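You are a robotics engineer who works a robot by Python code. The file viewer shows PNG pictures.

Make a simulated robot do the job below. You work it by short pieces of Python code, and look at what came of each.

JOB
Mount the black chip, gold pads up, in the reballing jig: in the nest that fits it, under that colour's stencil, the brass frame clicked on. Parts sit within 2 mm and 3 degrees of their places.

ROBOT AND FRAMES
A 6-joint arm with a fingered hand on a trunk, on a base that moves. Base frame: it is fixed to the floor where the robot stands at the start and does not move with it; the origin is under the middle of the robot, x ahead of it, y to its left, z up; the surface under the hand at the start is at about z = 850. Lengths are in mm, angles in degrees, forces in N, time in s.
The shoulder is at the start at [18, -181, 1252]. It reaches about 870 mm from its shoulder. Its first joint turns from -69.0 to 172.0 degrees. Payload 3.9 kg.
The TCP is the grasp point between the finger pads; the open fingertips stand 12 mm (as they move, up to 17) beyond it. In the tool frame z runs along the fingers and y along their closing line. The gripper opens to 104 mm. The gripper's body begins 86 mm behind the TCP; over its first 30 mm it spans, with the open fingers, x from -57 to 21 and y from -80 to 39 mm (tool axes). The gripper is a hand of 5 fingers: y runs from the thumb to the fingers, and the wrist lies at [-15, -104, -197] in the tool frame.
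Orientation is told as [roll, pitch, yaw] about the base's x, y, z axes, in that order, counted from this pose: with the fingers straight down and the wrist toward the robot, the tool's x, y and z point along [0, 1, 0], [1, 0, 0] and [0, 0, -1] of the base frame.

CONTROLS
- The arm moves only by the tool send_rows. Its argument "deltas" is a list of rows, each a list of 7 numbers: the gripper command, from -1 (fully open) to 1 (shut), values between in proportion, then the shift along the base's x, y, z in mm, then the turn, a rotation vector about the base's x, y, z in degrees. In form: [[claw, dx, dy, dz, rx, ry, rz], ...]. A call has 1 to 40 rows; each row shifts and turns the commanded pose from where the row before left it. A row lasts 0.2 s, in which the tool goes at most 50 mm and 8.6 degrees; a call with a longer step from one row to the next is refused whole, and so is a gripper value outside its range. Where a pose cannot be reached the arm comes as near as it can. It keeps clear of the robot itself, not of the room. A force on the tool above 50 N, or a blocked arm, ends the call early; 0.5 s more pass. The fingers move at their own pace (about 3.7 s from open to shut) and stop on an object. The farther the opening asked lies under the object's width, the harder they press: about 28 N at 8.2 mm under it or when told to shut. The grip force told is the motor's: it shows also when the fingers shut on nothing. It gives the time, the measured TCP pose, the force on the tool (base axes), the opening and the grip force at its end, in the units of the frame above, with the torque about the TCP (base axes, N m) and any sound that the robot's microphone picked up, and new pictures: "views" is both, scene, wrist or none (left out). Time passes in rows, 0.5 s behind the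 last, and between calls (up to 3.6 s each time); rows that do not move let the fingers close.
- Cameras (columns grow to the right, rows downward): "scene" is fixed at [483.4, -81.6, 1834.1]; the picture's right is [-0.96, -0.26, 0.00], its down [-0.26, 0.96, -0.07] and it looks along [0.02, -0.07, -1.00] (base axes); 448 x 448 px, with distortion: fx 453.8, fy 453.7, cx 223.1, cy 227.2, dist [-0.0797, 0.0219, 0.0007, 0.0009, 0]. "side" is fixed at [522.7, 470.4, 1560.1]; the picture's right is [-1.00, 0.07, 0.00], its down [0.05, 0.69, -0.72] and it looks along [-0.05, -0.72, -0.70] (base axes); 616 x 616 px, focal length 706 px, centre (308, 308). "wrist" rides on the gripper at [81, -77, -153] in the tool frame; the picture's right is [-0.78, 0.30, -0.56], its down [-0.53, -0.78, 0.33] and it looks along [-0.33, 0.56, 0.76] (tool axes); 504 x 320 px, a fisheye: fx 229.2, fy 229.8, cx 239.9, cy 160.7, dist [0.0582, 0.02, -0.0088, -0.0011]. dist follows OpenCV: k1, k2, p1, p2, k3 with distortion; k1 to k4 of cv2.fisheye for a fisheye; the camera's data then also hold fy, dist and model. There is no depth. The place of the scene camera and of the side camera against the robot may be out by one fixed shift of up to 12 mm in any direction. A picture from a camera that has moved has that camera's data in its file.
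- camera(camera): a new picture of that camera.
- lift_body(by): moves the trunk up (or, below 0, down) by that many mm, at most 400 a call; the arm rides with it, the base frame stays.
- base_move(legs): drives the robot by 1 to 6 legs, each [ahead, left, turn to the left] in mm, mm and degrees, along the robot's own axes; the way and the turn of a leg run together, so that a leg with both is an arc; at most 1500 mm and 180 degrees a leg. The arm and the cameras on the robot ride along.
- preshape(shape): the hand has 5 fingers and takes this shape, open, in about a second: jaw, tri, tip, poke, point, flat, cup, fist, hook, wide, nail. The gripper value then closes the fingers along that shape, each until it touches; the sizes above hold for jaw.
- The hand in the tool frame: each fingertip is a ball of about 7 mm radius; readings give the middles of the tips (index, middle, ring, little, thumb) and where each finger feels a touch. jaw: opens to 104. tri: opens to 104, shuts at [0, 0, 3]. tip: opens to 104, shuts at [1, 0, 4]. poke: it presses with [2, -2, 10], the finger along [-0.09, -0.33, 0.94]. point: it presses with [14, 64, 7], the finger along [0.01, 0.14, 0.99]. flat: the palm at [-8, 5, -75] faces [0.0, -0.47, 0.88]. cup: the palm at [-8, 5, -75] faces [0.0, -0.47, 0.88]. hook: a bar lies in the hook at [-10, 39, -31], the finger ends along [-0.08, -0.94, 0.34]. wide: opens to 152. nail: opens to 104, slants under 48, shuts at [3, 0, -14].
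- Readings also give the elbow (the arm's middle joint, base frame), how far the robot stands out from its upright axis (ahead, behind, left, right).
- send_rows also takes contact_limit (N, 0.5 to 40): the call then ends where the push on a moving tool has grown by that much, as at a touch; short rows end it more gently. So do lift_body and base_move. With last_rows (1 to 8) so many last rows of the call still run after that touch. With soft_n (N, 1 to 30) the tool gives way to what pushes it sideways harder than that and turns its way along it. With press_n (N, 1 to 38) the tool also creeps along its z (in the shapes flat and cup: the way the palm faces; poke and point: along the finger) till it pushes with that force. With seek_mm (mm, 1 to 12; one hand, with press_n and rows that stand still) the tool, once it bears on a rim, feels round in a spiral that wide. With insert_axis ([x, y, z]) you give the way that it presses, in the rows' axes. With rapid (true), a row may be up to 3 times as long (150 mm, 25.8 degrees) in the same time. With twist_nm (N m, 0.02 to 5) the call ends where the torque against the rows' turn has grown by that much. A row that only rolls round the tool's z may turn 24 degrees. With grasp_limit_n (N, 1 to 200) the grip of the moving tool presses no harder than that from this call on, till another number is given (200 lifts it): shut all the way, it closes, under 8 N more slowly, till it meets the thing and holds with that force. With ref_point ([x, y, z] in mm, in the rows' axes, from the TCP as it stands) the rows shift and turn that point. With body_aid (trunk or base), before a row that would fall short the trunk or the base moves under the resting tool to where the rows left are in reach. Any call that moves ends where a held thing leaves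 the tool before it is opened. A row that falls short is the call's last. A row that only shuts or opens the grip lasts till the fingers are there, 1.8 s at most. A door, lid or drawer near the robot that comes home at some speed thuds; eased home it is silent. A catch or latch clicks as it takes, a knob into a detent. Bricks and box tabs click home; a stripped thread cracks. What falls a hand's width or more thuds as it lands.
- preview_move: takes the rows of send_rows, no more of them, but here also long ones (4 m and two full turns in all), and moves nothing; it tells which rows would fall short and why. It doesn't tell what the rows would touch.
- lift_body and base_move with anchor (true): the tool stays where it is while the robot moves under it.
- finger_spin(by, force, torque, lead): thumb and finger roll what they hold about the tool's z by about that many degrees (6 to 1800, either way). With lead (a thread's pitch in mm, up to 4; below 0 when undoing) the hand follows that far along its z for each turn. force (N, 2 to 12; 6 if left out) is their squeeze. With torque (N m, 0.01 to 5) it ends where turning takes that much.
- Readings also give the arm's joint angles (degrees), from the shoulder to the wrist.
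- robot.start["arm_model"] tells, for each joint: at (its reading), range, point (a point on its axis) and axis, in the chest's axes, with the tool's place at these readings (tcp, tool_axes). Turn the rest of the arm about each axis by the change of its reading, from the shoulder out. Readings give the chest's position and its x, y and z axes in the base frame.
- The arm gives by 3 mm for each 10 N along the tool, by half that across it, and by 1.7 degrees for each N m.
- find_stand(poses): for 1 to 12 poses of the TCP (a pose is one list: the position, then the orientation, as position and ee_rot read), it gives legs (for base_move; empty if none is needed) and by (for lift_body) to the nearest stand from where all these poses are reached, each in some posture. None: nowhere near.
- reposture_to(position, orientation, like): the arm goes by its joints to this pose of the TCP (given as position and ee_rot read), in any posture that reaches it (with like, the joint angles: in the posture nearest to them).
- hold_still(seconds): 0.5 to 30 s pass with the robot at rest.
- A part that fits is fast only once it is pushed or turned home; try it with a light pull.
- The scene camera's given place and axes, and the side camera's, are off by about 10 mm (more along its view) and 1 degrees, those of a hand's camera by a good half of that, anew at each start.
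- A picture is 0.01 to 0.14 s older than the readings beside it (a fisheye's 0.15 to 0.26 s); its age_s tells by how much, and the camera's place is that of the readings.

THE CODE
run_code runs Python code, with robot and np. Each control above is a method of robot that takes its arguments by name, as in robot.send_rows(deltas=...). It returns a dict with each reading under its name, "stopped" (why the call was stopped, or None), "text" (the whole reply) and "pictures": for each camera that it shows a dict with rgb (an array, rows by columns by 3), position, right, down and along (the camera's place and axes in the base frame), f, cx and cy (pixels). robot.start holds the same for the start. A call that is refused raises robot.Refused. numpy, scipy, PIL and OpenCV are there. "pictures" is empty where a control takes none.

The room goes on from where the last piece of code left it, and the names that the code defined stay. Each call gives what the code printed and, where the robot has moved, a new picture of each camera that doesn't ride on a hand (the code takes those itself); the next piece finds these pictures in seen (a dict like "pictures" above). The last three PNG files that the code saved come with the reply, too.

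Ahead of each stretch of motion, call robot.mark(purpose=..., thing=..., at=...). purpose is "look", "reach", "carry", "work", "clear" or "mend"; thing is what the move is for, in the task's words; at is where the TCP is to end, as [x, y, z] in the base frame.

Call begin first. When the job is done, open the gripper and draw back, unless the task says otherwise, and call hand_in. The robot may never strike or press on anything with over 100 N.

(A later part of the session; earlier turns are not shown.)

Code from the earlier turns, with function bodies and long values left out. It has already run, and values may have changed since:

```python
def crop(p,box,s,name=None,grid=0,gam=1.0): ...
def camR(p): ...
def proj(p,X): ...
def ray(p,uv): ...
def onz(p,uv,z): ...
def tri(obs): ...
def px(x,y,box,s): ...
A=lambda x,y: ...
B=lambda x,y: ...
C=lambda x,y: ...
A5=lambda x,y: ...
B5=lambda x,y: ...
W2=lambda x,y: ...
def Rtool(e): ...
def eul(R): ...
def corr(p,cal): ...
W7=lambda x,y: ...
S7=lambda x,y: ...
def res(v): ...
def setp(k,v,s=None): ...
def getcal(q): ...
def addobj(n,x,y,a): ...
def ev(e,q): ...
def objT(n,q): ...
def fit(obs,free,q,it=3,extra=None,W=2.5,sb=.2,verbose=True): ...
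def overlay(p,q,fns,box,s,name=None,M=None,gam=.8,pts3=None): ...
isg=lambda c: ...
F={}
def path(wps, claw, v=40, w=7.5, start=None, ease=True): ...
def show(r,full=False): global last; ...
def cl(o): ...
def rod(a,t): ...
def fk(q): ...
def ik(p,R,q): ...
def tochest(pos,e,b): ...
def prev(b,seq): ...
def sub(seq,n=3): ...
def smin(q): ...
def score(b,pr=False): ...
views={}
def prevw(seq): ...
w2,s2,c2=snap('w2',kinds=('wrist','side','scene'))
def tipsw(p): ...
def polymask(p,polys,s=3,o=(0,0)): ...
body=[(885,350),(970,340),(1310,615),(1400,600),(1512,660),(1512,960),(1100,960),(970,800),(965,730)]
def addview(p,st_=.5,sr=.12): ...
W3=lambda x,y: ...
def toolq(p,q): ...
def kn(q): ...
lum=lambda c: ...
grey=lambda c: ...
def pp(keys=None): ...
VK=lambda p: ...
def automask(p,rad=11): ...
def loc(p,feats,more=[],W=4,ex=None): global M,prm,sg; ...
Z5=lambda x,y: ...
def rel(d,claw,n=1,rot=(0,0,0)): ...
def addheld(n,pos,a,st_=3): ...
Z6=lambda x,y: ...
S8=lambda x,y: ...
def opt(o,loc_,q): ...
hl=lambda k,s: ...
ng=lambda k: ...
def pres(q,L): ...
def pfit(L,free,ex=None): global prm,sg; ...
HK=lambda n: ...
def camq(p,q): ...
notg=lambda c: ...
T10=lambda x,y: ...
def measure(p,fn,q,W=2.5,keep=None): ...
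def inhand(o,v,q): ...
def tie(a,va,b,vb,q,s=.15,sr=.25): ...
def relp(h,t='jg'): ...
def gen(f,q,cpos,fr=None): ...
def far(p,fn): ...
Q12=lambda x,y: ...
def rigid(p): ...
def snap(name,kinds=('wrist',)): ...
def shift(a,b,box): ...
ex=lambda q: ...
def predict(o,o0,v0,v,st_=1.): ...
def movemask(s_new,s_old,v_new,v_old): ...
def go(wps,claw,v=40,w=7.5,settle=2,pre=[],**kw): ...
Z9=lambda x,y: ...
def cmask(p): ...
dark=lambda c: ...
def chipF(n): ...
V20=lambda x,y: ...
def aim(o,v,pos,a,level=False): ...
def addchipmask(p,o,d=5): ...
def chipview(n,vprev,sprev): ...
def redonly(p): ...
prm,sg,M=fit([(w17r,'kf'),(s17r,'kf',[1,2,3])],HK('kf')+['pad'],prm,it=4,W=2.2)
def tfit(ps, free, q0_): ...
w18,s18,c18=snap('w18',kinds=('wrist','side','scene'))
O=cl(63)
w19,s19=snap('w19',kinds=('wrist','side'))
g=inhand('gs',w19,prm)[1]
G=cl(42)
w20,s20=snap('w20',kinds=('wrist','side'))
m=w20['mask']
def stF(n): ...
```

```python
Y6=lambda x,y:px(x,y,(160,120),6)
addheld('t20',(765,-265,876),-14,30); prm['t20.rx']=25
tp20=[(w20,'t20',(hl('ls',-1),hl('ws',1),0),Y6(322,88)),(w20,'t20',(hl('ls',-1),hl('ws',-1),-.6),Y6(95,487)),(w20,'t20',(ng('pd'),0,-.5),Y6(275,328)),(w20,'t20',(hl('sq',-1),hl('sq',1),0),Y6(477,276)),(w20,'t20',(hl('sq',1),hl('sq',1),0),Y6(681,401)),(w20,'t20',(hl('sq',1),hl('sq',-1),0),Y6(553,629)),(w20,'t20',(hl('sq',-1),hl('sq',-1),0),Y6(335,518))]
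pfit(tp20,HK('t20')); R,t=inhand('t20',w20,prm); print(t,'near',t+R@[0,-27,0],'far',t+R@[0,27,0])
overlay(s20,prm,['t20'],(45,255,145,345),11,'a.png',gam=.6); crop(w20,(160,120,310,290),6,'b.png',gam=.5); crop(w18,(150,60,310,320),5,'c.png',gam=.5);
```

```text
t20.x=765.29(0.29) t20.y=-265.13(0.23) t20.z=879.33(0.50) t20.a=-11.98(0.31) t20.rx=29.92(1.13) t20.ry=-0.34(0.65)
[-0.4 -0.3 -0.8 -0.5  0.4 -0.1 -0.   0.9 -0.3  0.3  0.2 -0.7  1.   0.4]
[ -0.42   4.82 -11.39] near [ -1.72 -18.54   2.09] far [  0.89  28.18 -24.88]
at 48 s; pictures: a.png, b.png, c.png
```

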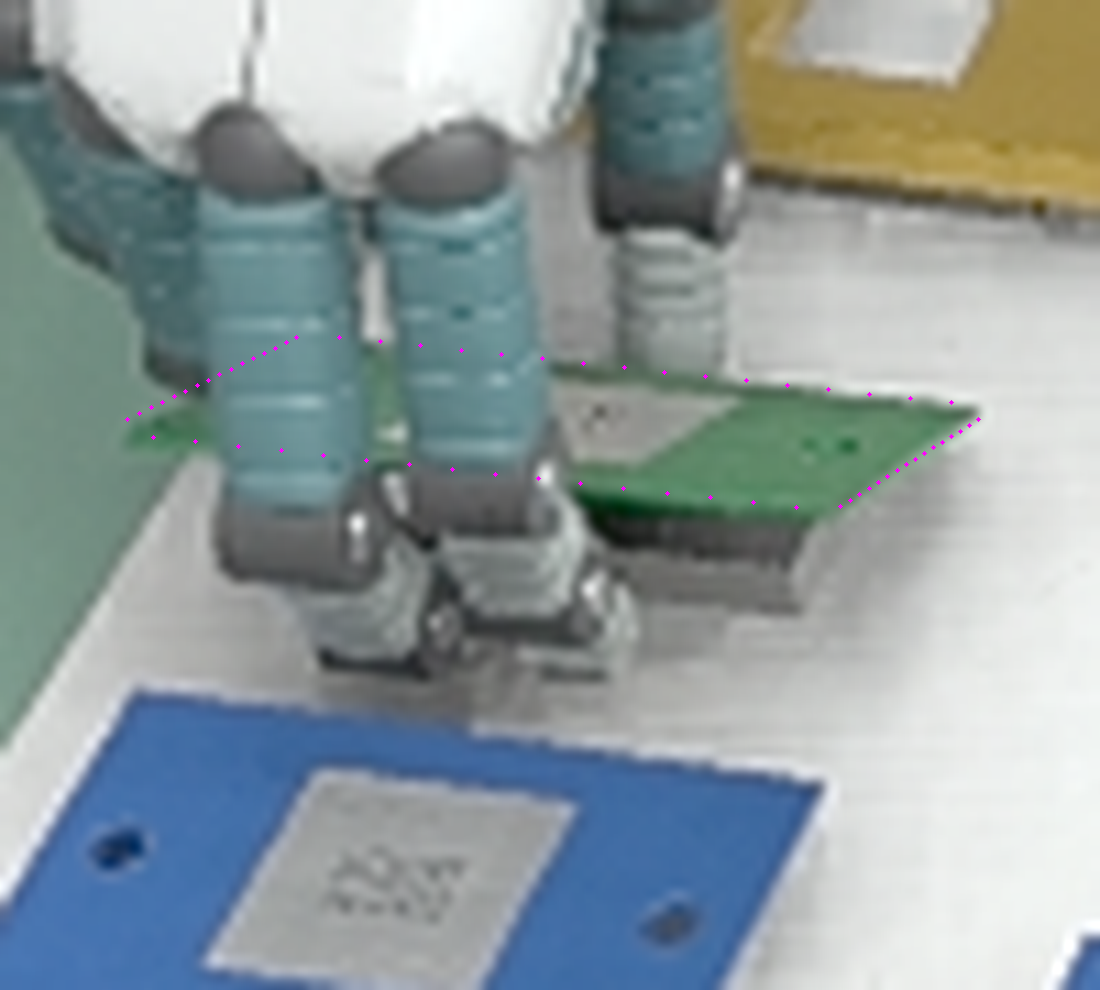

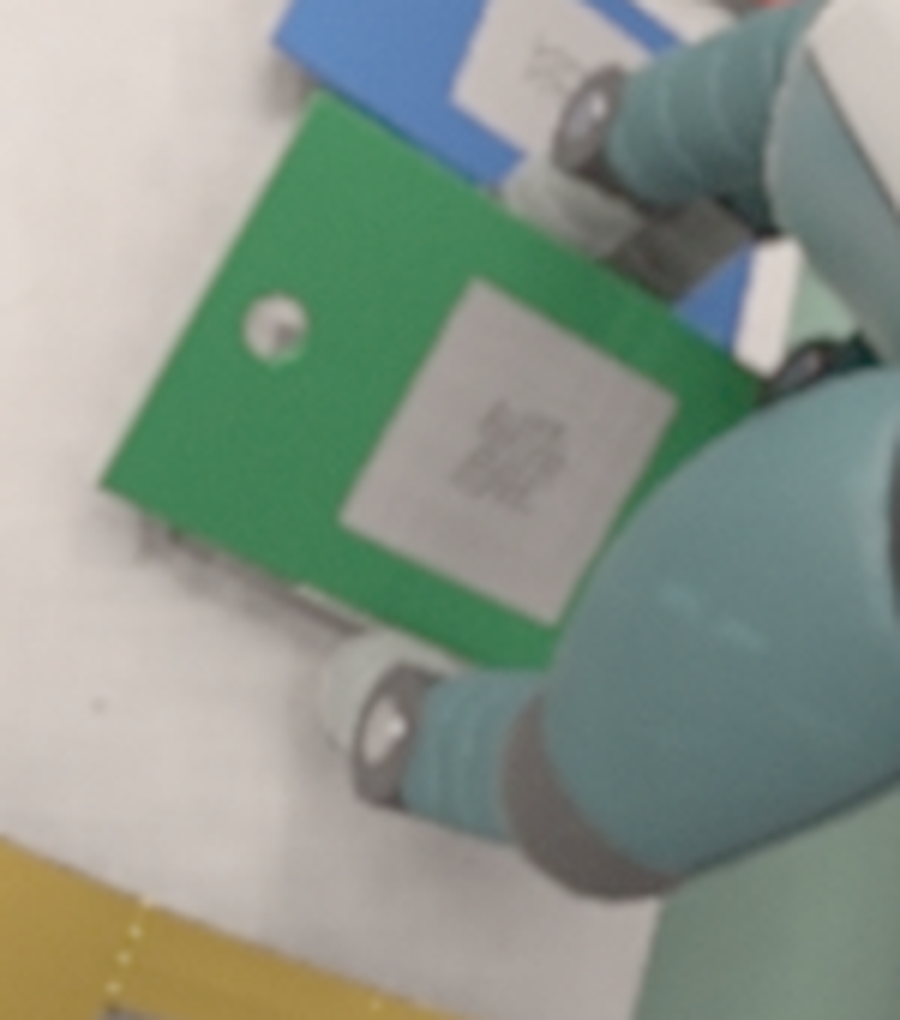

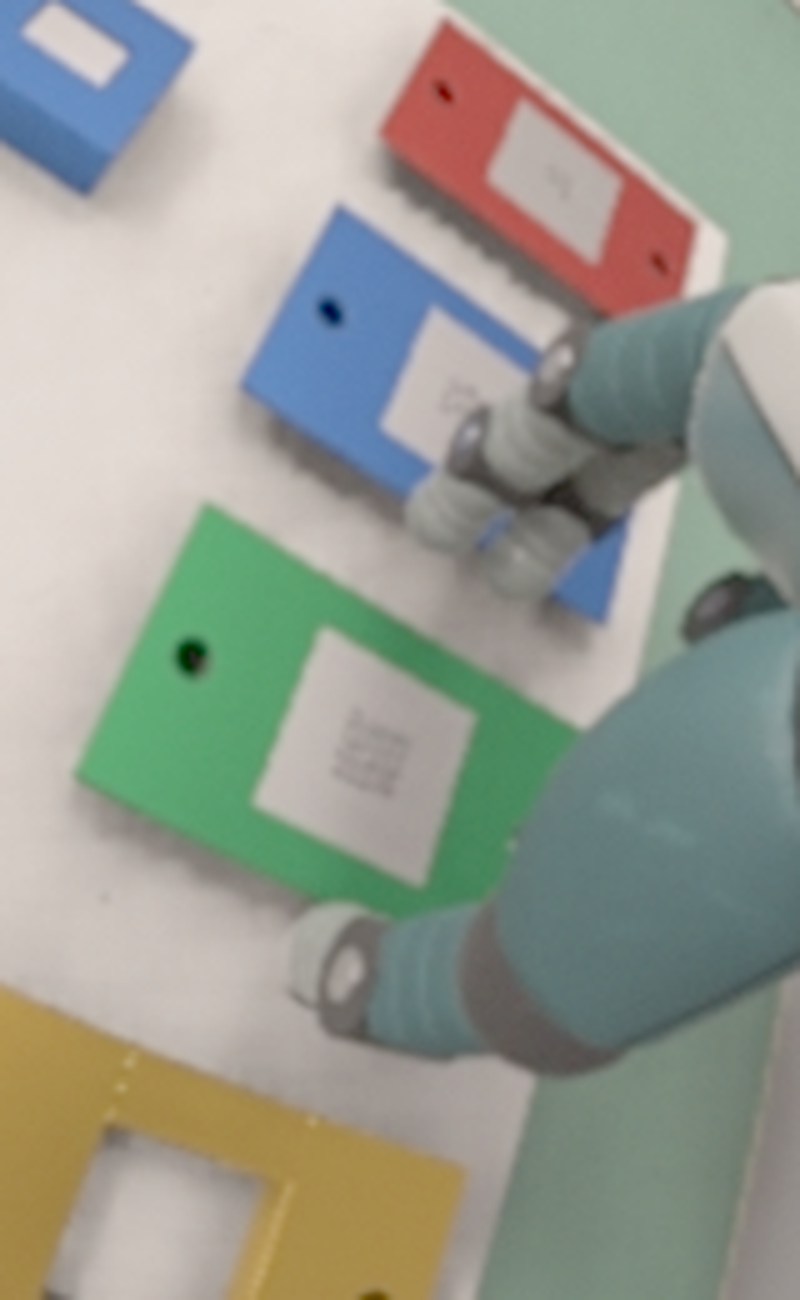

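```python
robot.mark(purpose='mend',thing='green stencil',at=[764,-270,870])
rows=rel((0,0,1.2),cl(42))+[[cl(o),0,0,.1,0,0,0] for o in(46,50,54,58,61,64.5)]+rel((0,0,0),cl(64.5),2)
show(robot.send_rows(deltas=rows))
w21,s21=snap('w21',kinds=('wrist','side')); w21['mask']=w2['mask']
BG=lambda w:['bs','bsq','rs','rsq','bnp',far(w,'bn'),'rnp',far(w,'rn')]
loc(w21,BG(w21))
overlay(w21,prm,['gs','gsq','gh2','bs'],(160,120,310,290),6,'a.png',pts3=tipsw(w21));overlay(s21,prm,['gs','bs'],(35,265,145,365),10,'b.png',gam=.6);
```

```text
{'stopped': None, 'time_s': 51.4, 'position': [764.6, -269.4, 869.7], 'ee_rot': [0.1, 0.0, 75.0], 'wrist_force': [0.0, 0.0, -0.6], 'mean force': [0.21, 0.0, 0.24], 'moment': [-0.02, 0.0, 0.01], 'opening': 63.4, 'finger_force': 0.0, 'shape': 'tri', 'fingertips': [[8.6, 38.3, 4.4], [-8.1, 38.5, 3.4], [-25.4, -7.5, -56.5], [-35.5, -7.8, -62.5], [-0.1, -39.7, 3.5]], 'joint angles': [37.8, 50.0, 0.0, 47.9, 68.0, -72.7, -55.4], "joints allow a turn about the tool's z of": [140.0, 0.0]}
w21/bs:n14,0.15,b0.18 w21/bsq:n14,0.16,b-0.17 w21/rs:n13,0.09,b0.36 w21/rsq:n32,0.07,b0.07 w21/bnp:n16,0.13,b0.05 w21/bn:n16,0.23,b0.03 w21/rnp:n16,0.08,b0.15 w21/rn:n16,0.06,b0.22
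tool [ 763.04 -269.86  869.72] [ 0.22  0.   74.99] read [ 764.23 -270.14  869.98] [ 0.14  0.07 75.02]
w21.dx=-1.20(0.05) w21.dy=0.28(0.06) w21.dz=-0.26(0.20) w21.ra=0.09(0.08) w21.rb=0.05(0.07) w21.rc=-0.03(0.03)
at 51 s; pictures: scene, side, a.png, b.png
```

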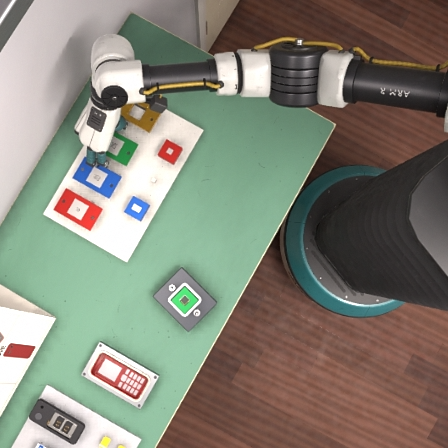

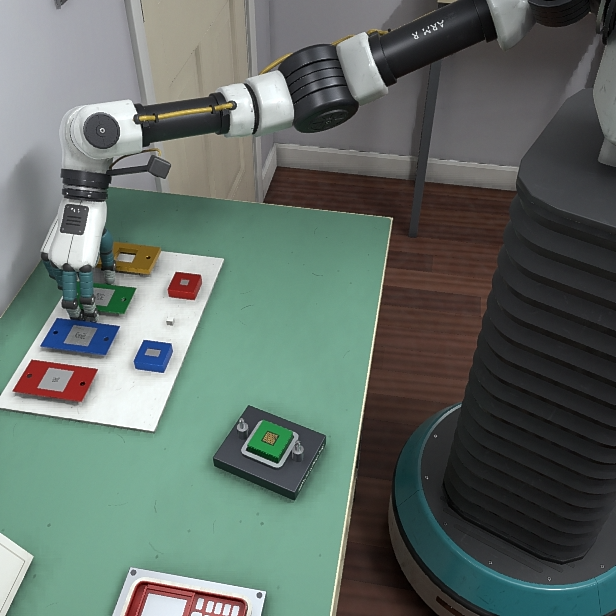

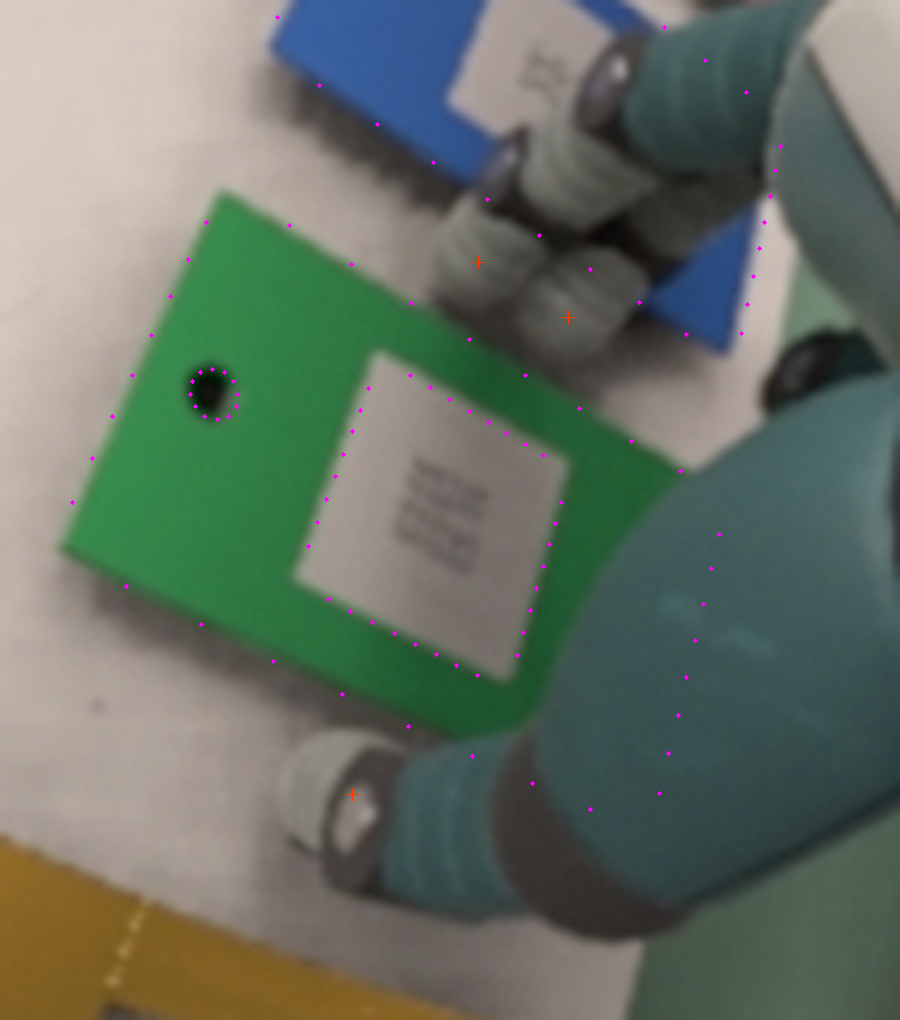

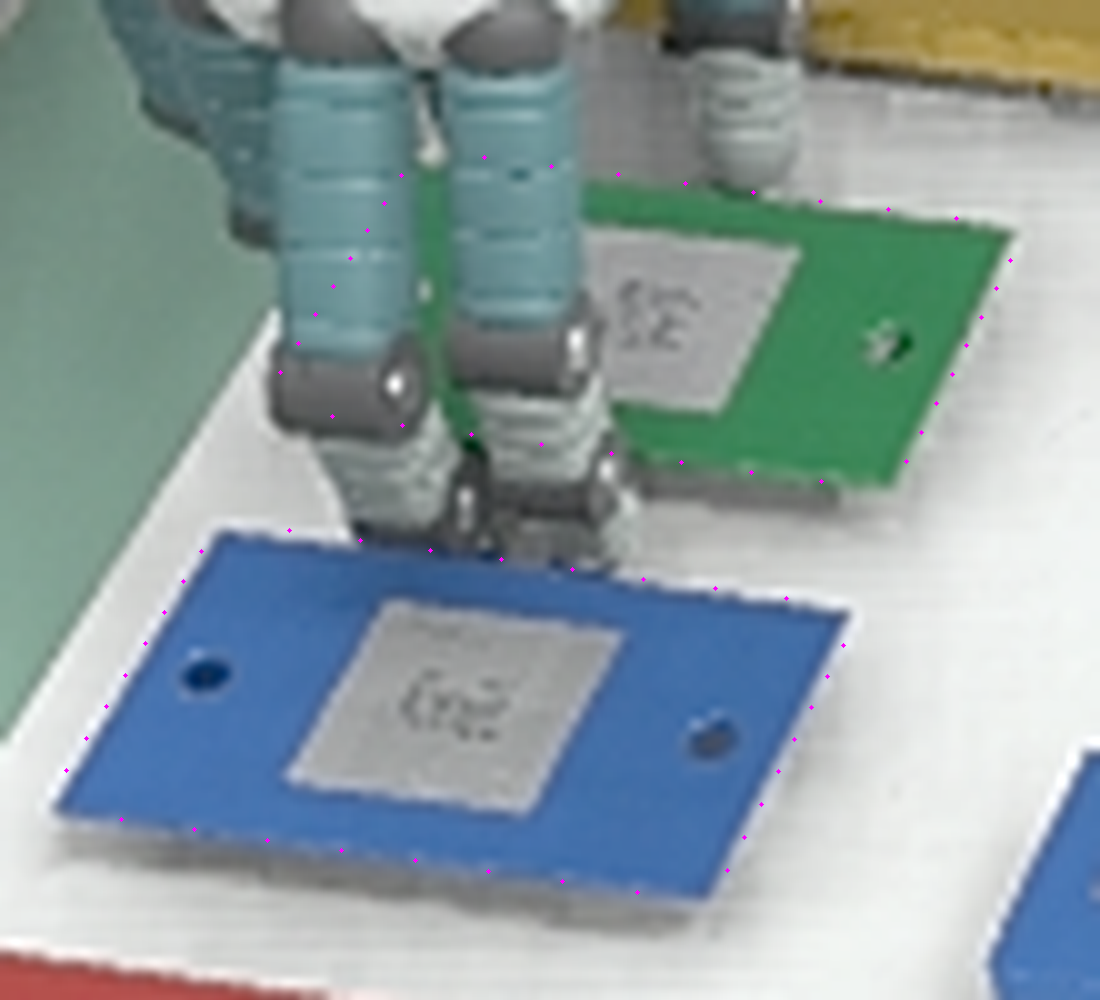

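```python
robot.mark(purpose='mend',thing='green stencil',at=[764,-270,870.4])
show(robot.send_rows(deltas=rel((0,0,.6),cl(64.5))+rel((0,0,0),cl(64.5),1)))
def stview(n,prev=None,bg=BG,flat=True,side=True,box=(160,120,310,290),extra=[]):
    w,s=snap('w%d'%n,kinds=('wrist','side')); k='t%d'%n; w['mask']=w20['mask']; stF(k)
    if prev is None:
        addheld(k,(763.3,-270.8,prm['zs']),-12.5,.3 if flat else 3); setp(k+'.z',prm['zs'],.1 if flat else 1)
    else: predict(k,'t%d'%prev,views['w%d'%prev],w,3)
    loc(w,[k,k+'q',k+'h']+bg(w)+([(s,k,[2]),(s,k+'q',[2])] if side else []),HK(k)); R,t=inhand(k,w,prm)
    print('stencil in tool',t,'near',t+R@[0,-27,0],'far',t+R@[0,27,0],'left',t+R@[-36,0,0],'right',t+R@[36,0,0])
    overlay(w,prm,[k,k+'q',k+'h']+extra,box,6,'a.png',M,pts3=tipsw(w)); return w,s,t
w22,s22,t=stview(22)
if 3.45<t[2]<4.5:
    G=cl(48)
    show(robot.send_rows(deltas=rel((0,0,0),G,2),grasp_limit_n=3))
    w23,s23,t=stview(23,flat=False)
```

```text
{'stopped': None, 'time_s': 51.9, 'position': [764.6, -269.4, 869.7], 'ee_rot': [0.1, 0.0, 75.0], 'wrist_force': [0.6, -0.6, 0.0], 'moment': [0.02, -0.01, 0.01], 'opening': 63.4, 'finger_force': 0.1, 'shape': 'tri', 'fingertips': [[8.6, 38.3, 4.4], [-8.1, 38.5, 3.4], [-25.4, -7.5, -56.5], [-35.5, -7.8, -62.5], [-0.1, -39.7, 3.5]], 'joint angles': [37.8, 50.0, 0.0, 47.9, 68.0, -72.7, -55.4], "joints allow a turn about the tool's z of": [140.0, 0.0]}
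w22/t22:n29,0.21,b0.35 w22/t22q:n32,0.08,b0.04 w22/t22h:n12,0.40,b-0.20 w22/bs:n13,0.13,b0.16 w22/bsq:n14,0.17,b-0.16 w22/rs:n13,0.09,b0.34 w22/rsq:n32,0.07,b0.07 w22/bnp:n16,0.11,b0.07 w22/bn:n16,0.22,b0.01 w22/rnp:n16,0.08,b0.15 w22/rn:n16,0.05,b0.18 w22_side/t22:n15,0.22,b0.47 w22_side/t22q:n8,0.06,b0.14
tool [ 763.05 -269.82  869.77] [ 0.23  0.02 75.  ] read [ 764.24 -270.1   869.98] [ 0.14  0.07 75.02]
w22.dx=-1.18(0.05) w22.dy=0.28(0.06) w22.dz=-0.21(0.18) w22.ra=0.07(0.08) w22.rb=0.07(0.07) w22.rc=-0.02(0.03) t22.x=763.14(0.14) t22.y=-270.29(0.09) t22.z=866.47(0.10) t22.a=-12.66(0.12) t22.rx=0.13(0.24) t22.ry=0.13(0.21)
stencil in tool [-0.22 -0.43  3.3 ] near [ -1.32 -27.41   3.37] far [ 0.89 26.54  3.24] left [35.75 -1.9   3.37] right [-36.19   1.04   3.24]
at 52 s; pictures: scene, side, a.png
```

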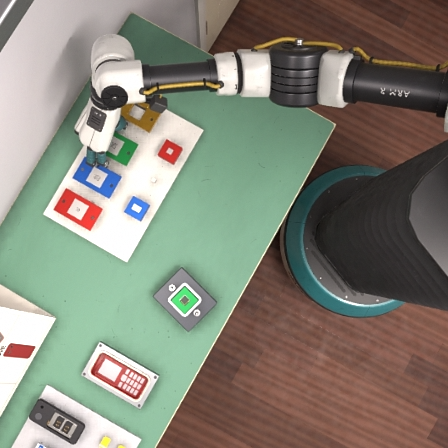

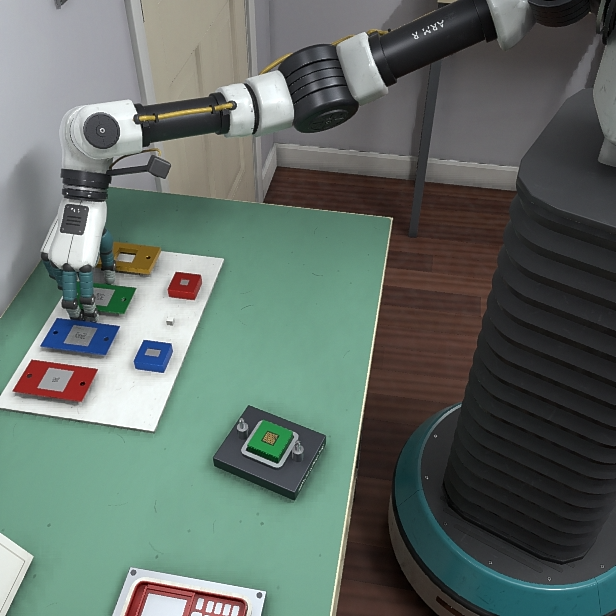

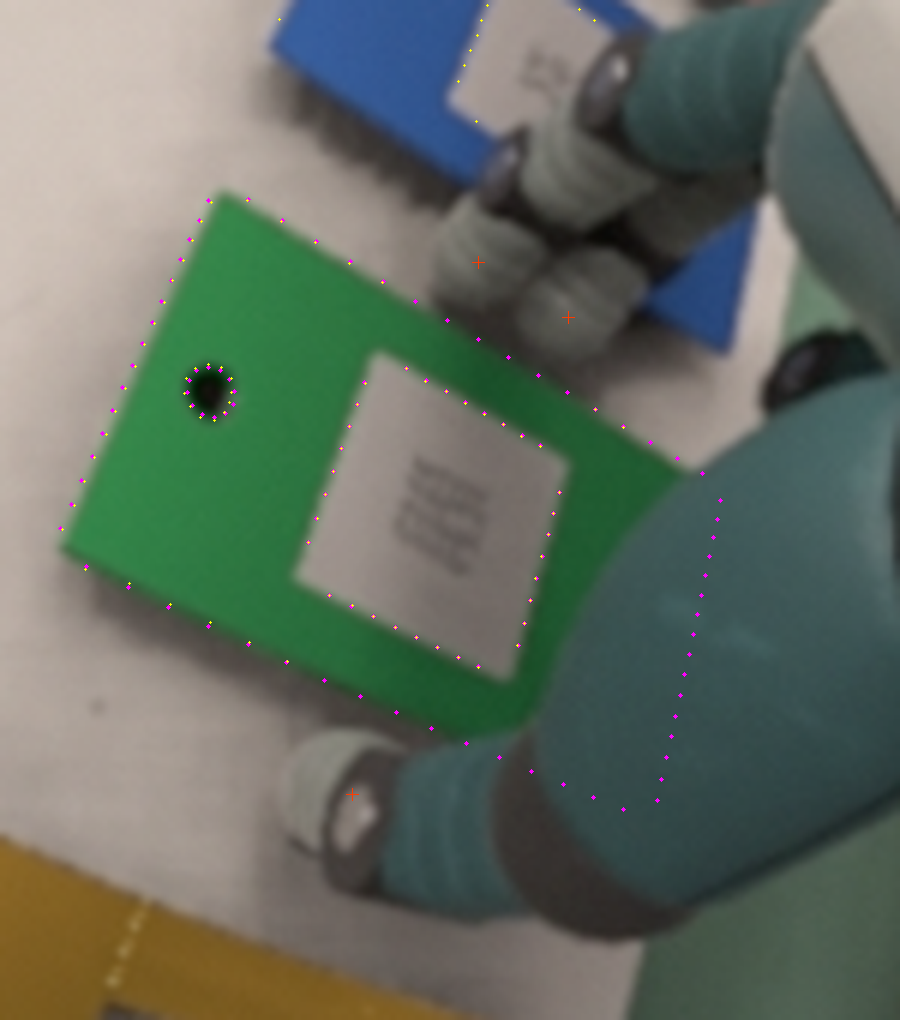

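```python
G=cl(49)
show(robot.send_rows(deltas=rel((0,0,0),G,2),grasp_limit_n=3))
w23,s23,t=stview(23,flat=False)
```

```text
{'stopped': None, 'time_s': 53.4, 'position': [764.5, -269.3, 869.6], 'ee_rot': [0.1, 0.0, 75.0], 'wrist_force': [0.2, 0.3, 0.0], 'mean force': [0.05, -0.24, -0.01], 'moment': [0.0, 0.01, 0.0], 'opening': 50.8, 'finger_force': 3.0, 'shape': 'tri', 'fingertips': [[9.2, 32.8, 4.4], [-8.8, 33.0, 3.4], [-24.9, -6.0, -61.1], [-36.7, -7.3, -66.2], [-0.1, -33.4, 3.1]], 'touch': [[9.7, 26.6, 4.6], [-8.3, 26.6, 3.7], None, None, [0.4, -27.0, 2.9]], 'joint angles': [37.8, 50.0, 0.0, 47.8, 68.0, -72.7, -55.4], "joints allow a turn about the tool's z of": [140.0, 0.0]}
w23/t23:n29,0.17,b0.36 w23/t23q:n32,0.10,b0.06 w23/t23h:n12,0.20,b-0.38 w23/bs:n13,0.14,b0.16 w23/bsq:n14,0.18,b-0.17 w23/rs:n13,0.10,b0.36 w23/rsq:n32,0.09,b0.09 w23/bnp:n16,0.10,b0.07 w23/bn:n16,0.27,b0.03 w23/rnp:n16,0.04,b0.14 w23/rn:n16,0.08,b0.25 w23_side/t23:n15,0.25,b0.34 w23_side/t23q:n8,0.12,b0.07
tool [ 763.04 -269.64  869.72] [ 0.25  0.   75.  ] read [ 764.17 -270.04  869.88] [ 0.15  0.07 75.03]
w23.dx=-1.13(0.05) w23.dy=0.40(0.06) w23.dz=-0.16(0.19) w23.ra=0.09(0.08) w23.rb=0.08(0.07) w23.rc=-0.02(0.03) t23.x=763.19(0.25) t23.y=-269.39(0.16) t23.z=866.65(0.45) t23.a=-13.55(0.14) t23.rx=0.10(0.34) t23.ry=0.41(0.30)
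stencil in tool [-0.09  0.28  3.07] near [ -0.77 -26.72   3.11] far [ 0.59 27.27  3.02] left [35.9  -0.63  2.96] right [-36.08   1.18   3.17]
at 53 s; pictures: scene, side, a.png
```

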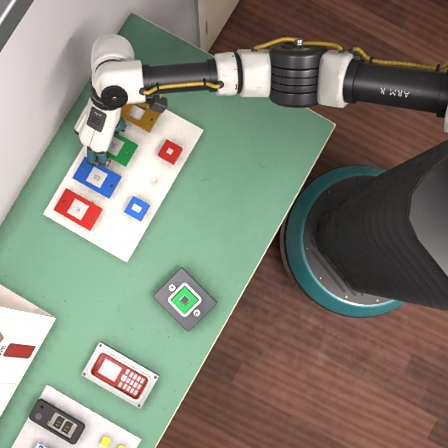

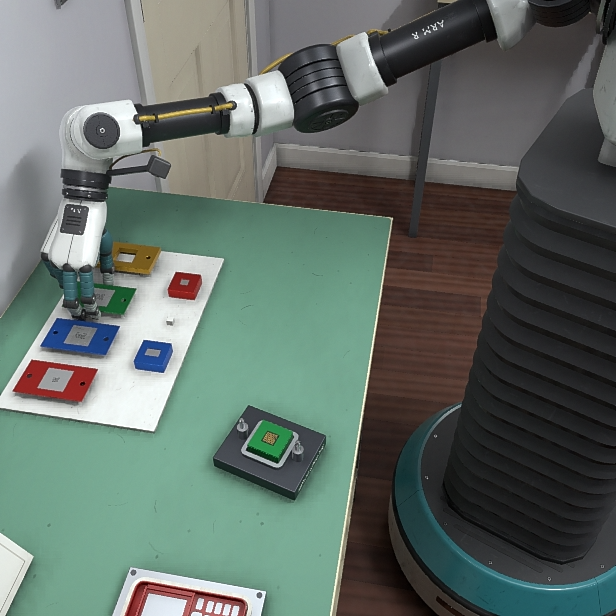

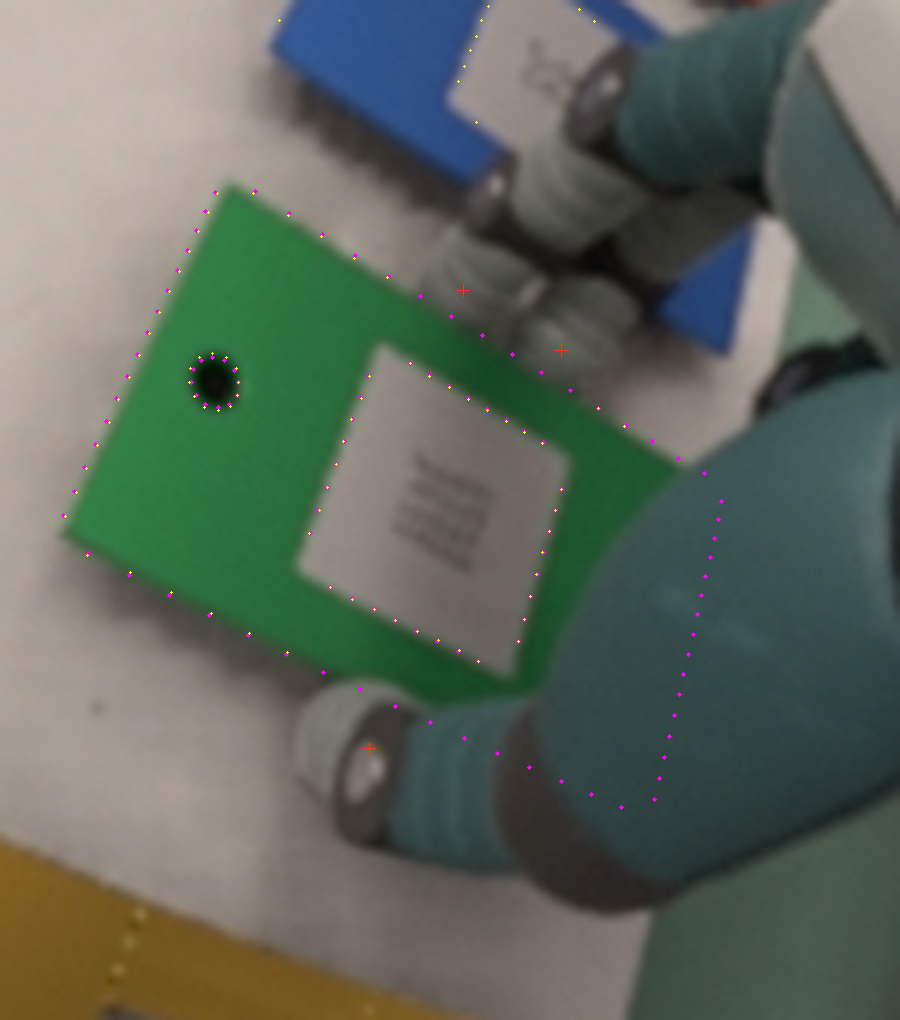

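```python
robot.mark(purpose='carry',thing='green stencil',at=[528,3,891])
show(robot.send_rows(deltas=rel((0,0,2),G)+rel((0,0,7),G,2)+rel((0,0,0),G,2)))
w24,s24,t=stview(24,23); print(shift(w23,w24,(185,175,255,225)))
```

```text
{'stopped': None, 'time_s': 54.4, 'position': [763.9, -269.6, 879.5], 'ee_rot': [0.1, 0.0, 75.0], 'wrist_force': [-0.2, 0.6, -0.3], 'mean force': [0.47, -0.4, 0.19], 'moment': [0.07, 0.0, -0.02], 'opening': 50.8, 'finger_force': 2.8, 'shape': 'tri', 'fingertips': [[9.2, 32.8, 4.4], [-8.8, 33.0, 3.4], [-24.9, -6.0, -61.1], [-36.7, -7.3, -66.2], [-0.1, -33.4, 3.1]], 'touch': [[8.8, 27.0, 3.6], [-9.6, 27.1, 4.0], None, None, [-0.7, -26.6, 3.2]], 'joint angles': [37.1, 50.8, 0.0, 50.0, 68.5, -73.5, -53.8], "joints allow a turn about the tool's z of": [140.0, 0.0]}
w24/t24:n29,0.16,b0.31 w24/t24q:n32,0.10,b-0.03 w24/t24h:n12,0.15,b-0.47 w24/bs:n13,0.11,b0.14 w24/bsq:n13,0.18,b-0.17 w24/rs:n13,0.10,b0.33 w24/rsq:n32,0.10,b0.06 w24/bnp:n16,0.10,b0.07 w24/bn:n16,0.27,b0.03 w24/rnp:n16,0.07,b0.12 w24/rn:n16,0.05,b0.20 w24_side/t24:n15,0.20,b0.38 w24_side/t24q:n8,0.09,b0.03
tool [ 762.89 -270.4   879.13] [ 0.24  0.05 74.99] read [ 764.11 -269.8   878.86] [ 0.17  0.03 75.04]
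w24.dx=-1.22(0.06) w24.dy=-0.60(0.06) w24.dz=0.27(0.20) w24.ra=0.00(0.08) w24.rb=0.07(0.07) w24.rc=-0.05(0.03) t24.x=763.24(0.26) t24.y=-270.30(0.17) t24.z=875.44(0.48) t24.a=-13.81(0.14) t24.rx=0.18(0.33) t24.ry=-0.97(0.31)
stencil in tool [-0.33  0.19  3.69] near [ -0.9  -26.81   3.79] far [ 0.24 27.18  3.58] left [35.66 -0.57  4.45] right [-36.31   0.94   2.92]
[-0.31  0.38]
at 54 s; pictures: scene, side, a.png
```

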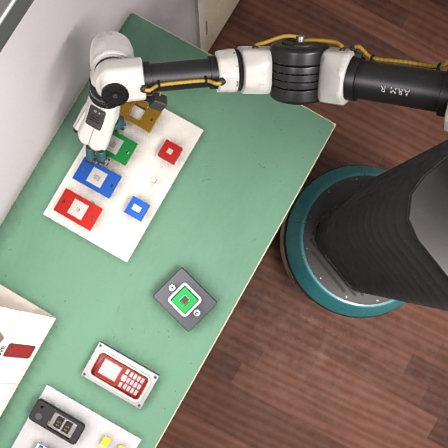

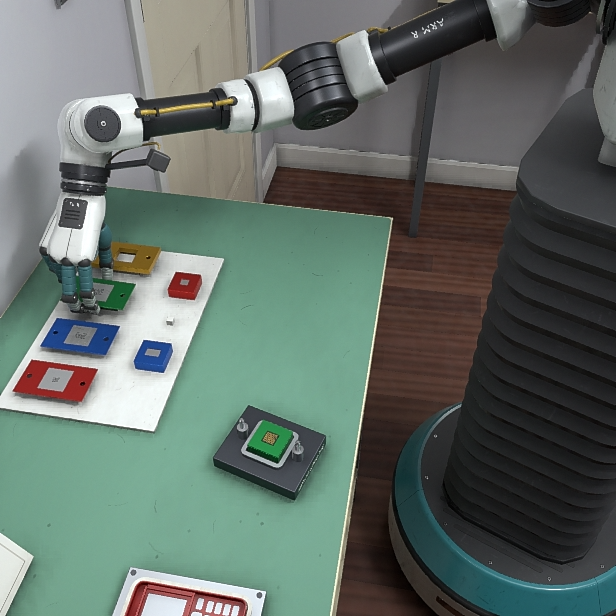

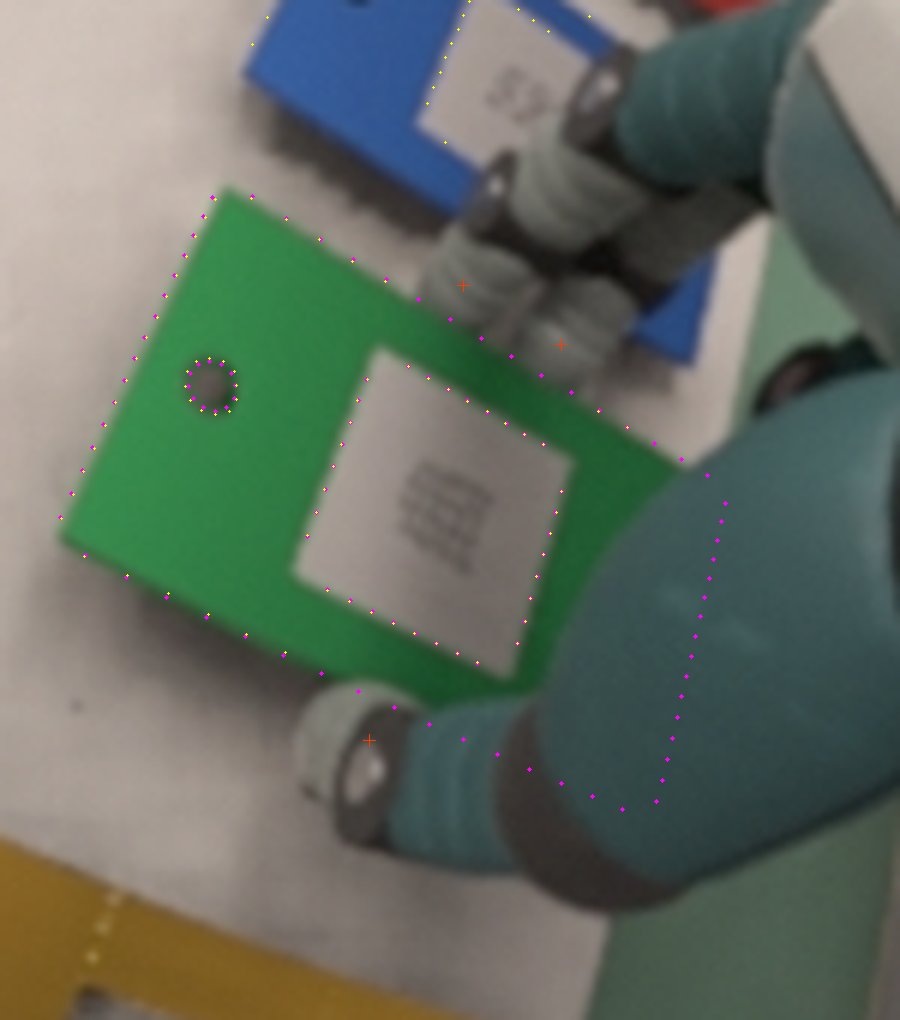

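```python
show(robot.hold_still(seconds=.8))
w25,s25,t=stview(25,24); print(shift(w24,w25,(185,175,255,225)),shift(w24,w25,(175,148,215,180)))
```

```text
{'stopped': None, 'time_s': 55.2, 'position': [764.0, -269.4, 879.5], 'ee_rot': [0.1, 0.0, 75.0], 'wrist_force': [0.8, -0.4, 0.3], 'mean force': [-0.11, -0.18, -0.18], 'moment': [-0.01, -0.01, 0.03], 'opening': 50.8, 'finger_force': 3.2, 'shape': 'tri', 'fingertips': [[9.2, 32.8, 4.4], [-8.8, 33.0, 3.4], [-24.9, -6.0, -61.1], [-36.7, -7.3, -66.2], [-0.1, -33.4, 3.1]], 'touch': [[8.1, 26.5, 4.3], [-9.9, 26.8, 3.4], None, None, [-0.5, -26.1, 3.1]], 'joint angles': [37.1, 50.8, 0.0, 50.0, 68.5, -73.5, -53.9]}
w25/t25:n29,0.17,b0.32 w25/t25q:n32,0.09,b-0.01 w25/t25h:n12,0.15,b-0.47 w25/bs:n13,0.12,b0.14 w25/bsq:n13,0.20,b-0.16 w25/rs:n13,0.11,b0.34 w25/rsq:n32,0.08,b0.05 w25/bnp:n16,0.11,b0.06 w25/bn:n16,0.27,b0.02 w25/rnp:n16,0.05,b0.12 w25/rn:n16,0.06,b0.21 w25_side/t25:n15,0.16,b0.45 w25_side/t25q:n8,0.10,b0.08
tool [ 763.01 -270.42  879.01] [ 0.26  0.03 74.99] read [ 764.21 -269.63  878.87] [ 0.17  0.02 75.04]
w25.dx=-1.20(0.06) w25.dy=-0.79(0.06) w25.dz=0.14(0.20) w25.ra=0.01(0.08) w25.rb=0.08(0.07) w25.rc=-0.05(0.03) t25.x=763.30(0.26) t25.y=-270.35(0.17) t25.z=875.40(0.48) t25.a=-13.78(0.14) t25.rx=0.26(0.33) t25.ry=-0.92(0.31)
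stencil in tool [-0.28  0.15  3.61] near [ -0.86 -26.85   3.75] far [ 0.3  27.14  3.48] left [35.7  -0.63  4.35] right [-36.26   0.92   2.87]
[-0.02  0.  ] [-0.01 -0.02]
at 55 s; pictures: scene, side, a.png
```

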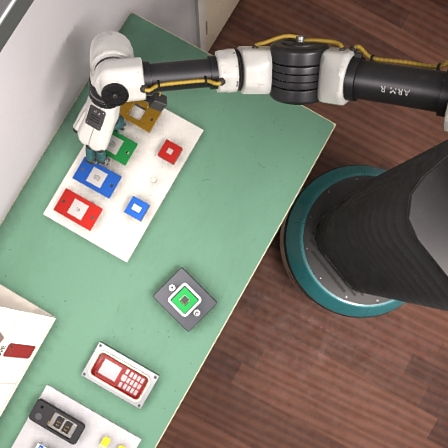

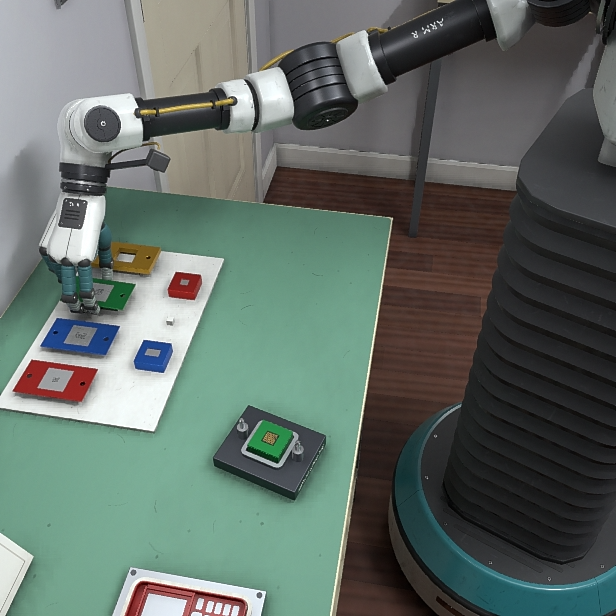

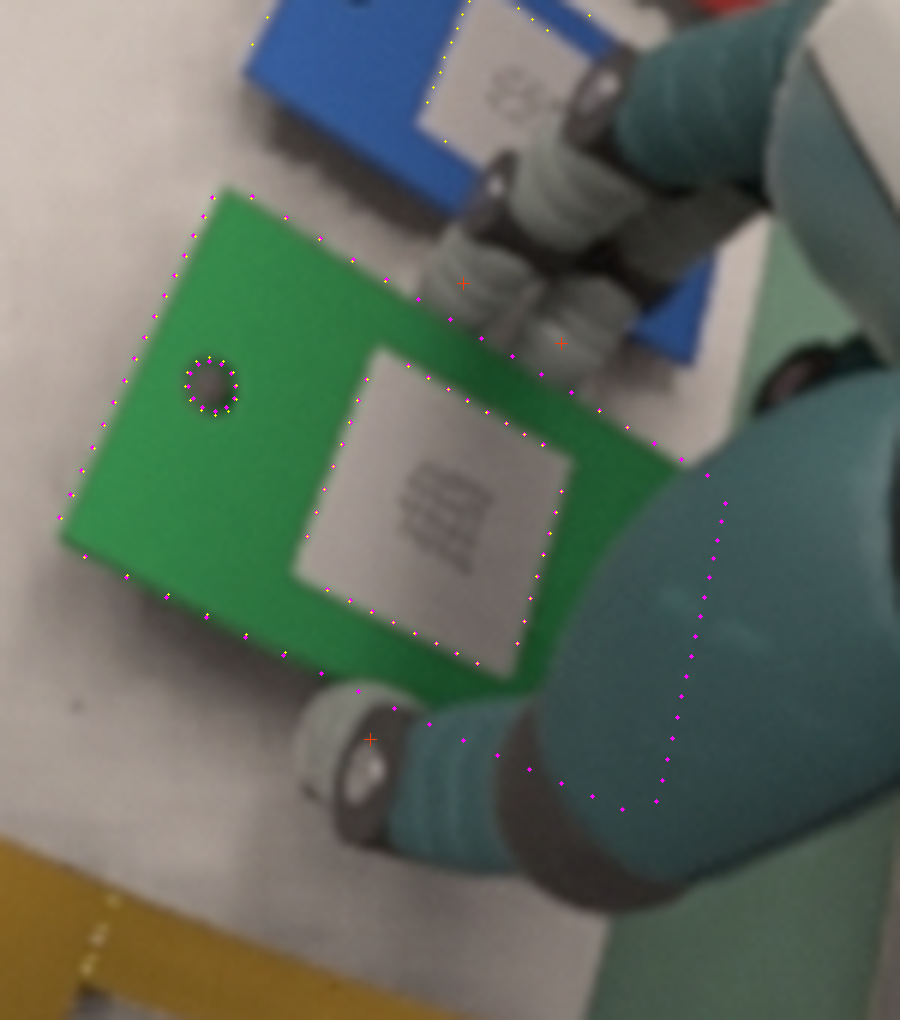

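```python
tp,te=aim('t25',w25,(prm['jg.x'],prm['jg.y'],908),prm['jg.a'],level=True); print(tp,te)
go([((745,-248,902),(0,0,74)),((640,-128,918),(te[0]/2,te[1]/2,66)),((tp[0]+12,tp[1]-14,920),te),(tp,te)],G,v=26)
w26,s26=snap('w26',kinds=('wrist','side')); w26['mask']=w20['mask']; predict('t26','t25',w25,w26,3); stF('t26')
def pins(): return [opt('jg',(s*prm['pd'],0,z),prm) for s in(1,-1) for z in('ht',)]
overlay(w26,prm,['jt','p1','p2','t26','t26q','t26h'],(130,120,300,290),6,'a.png',pts3=pins());overlay(s26,prm,['p1','p2','t26','t26h'],(215,380,325,485),10,'b.png',pts3=pins());
```

```text
[527.88   3.26 911.62] [ 1.17  0.31 59.35]
{'stopped': None, 'time_s': 60.0, 'position': [527.8, 2.9, 912.2], 'ee_rot': [0.8, 0.4, 59.5], 'wrist_force': [1.4, 0.0, -0.1], 'mean force': [0.0, -0.09, -0.18], 'moment': [-0.02, -0.01, -0.01], 'opening': 50.8, 'finger_force': 3.4, 'shape': 'tri', 'fingertips': [[9.2, 32.8, 4.4], [-8.8, 33.0, 3.4], [-24.9, -6.0, -61.1], [-36.7, -7.3, -66.2], [-0.1, -33.4, 3.1]], 'touch': [[9.1, 27.2, 3.5], [-8.9, 27.6, 3.7], None, None, [0.5, -28.0, 3.2]], 'joint angles': [28.5, 6.8, 0.0, 96.7, 10.5, -87.0, -3.4], "joints allow a turn about the tool's z of": [120.0, -100.0]}
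at 60 s; pictures: scene, side, a.png, b.png
```

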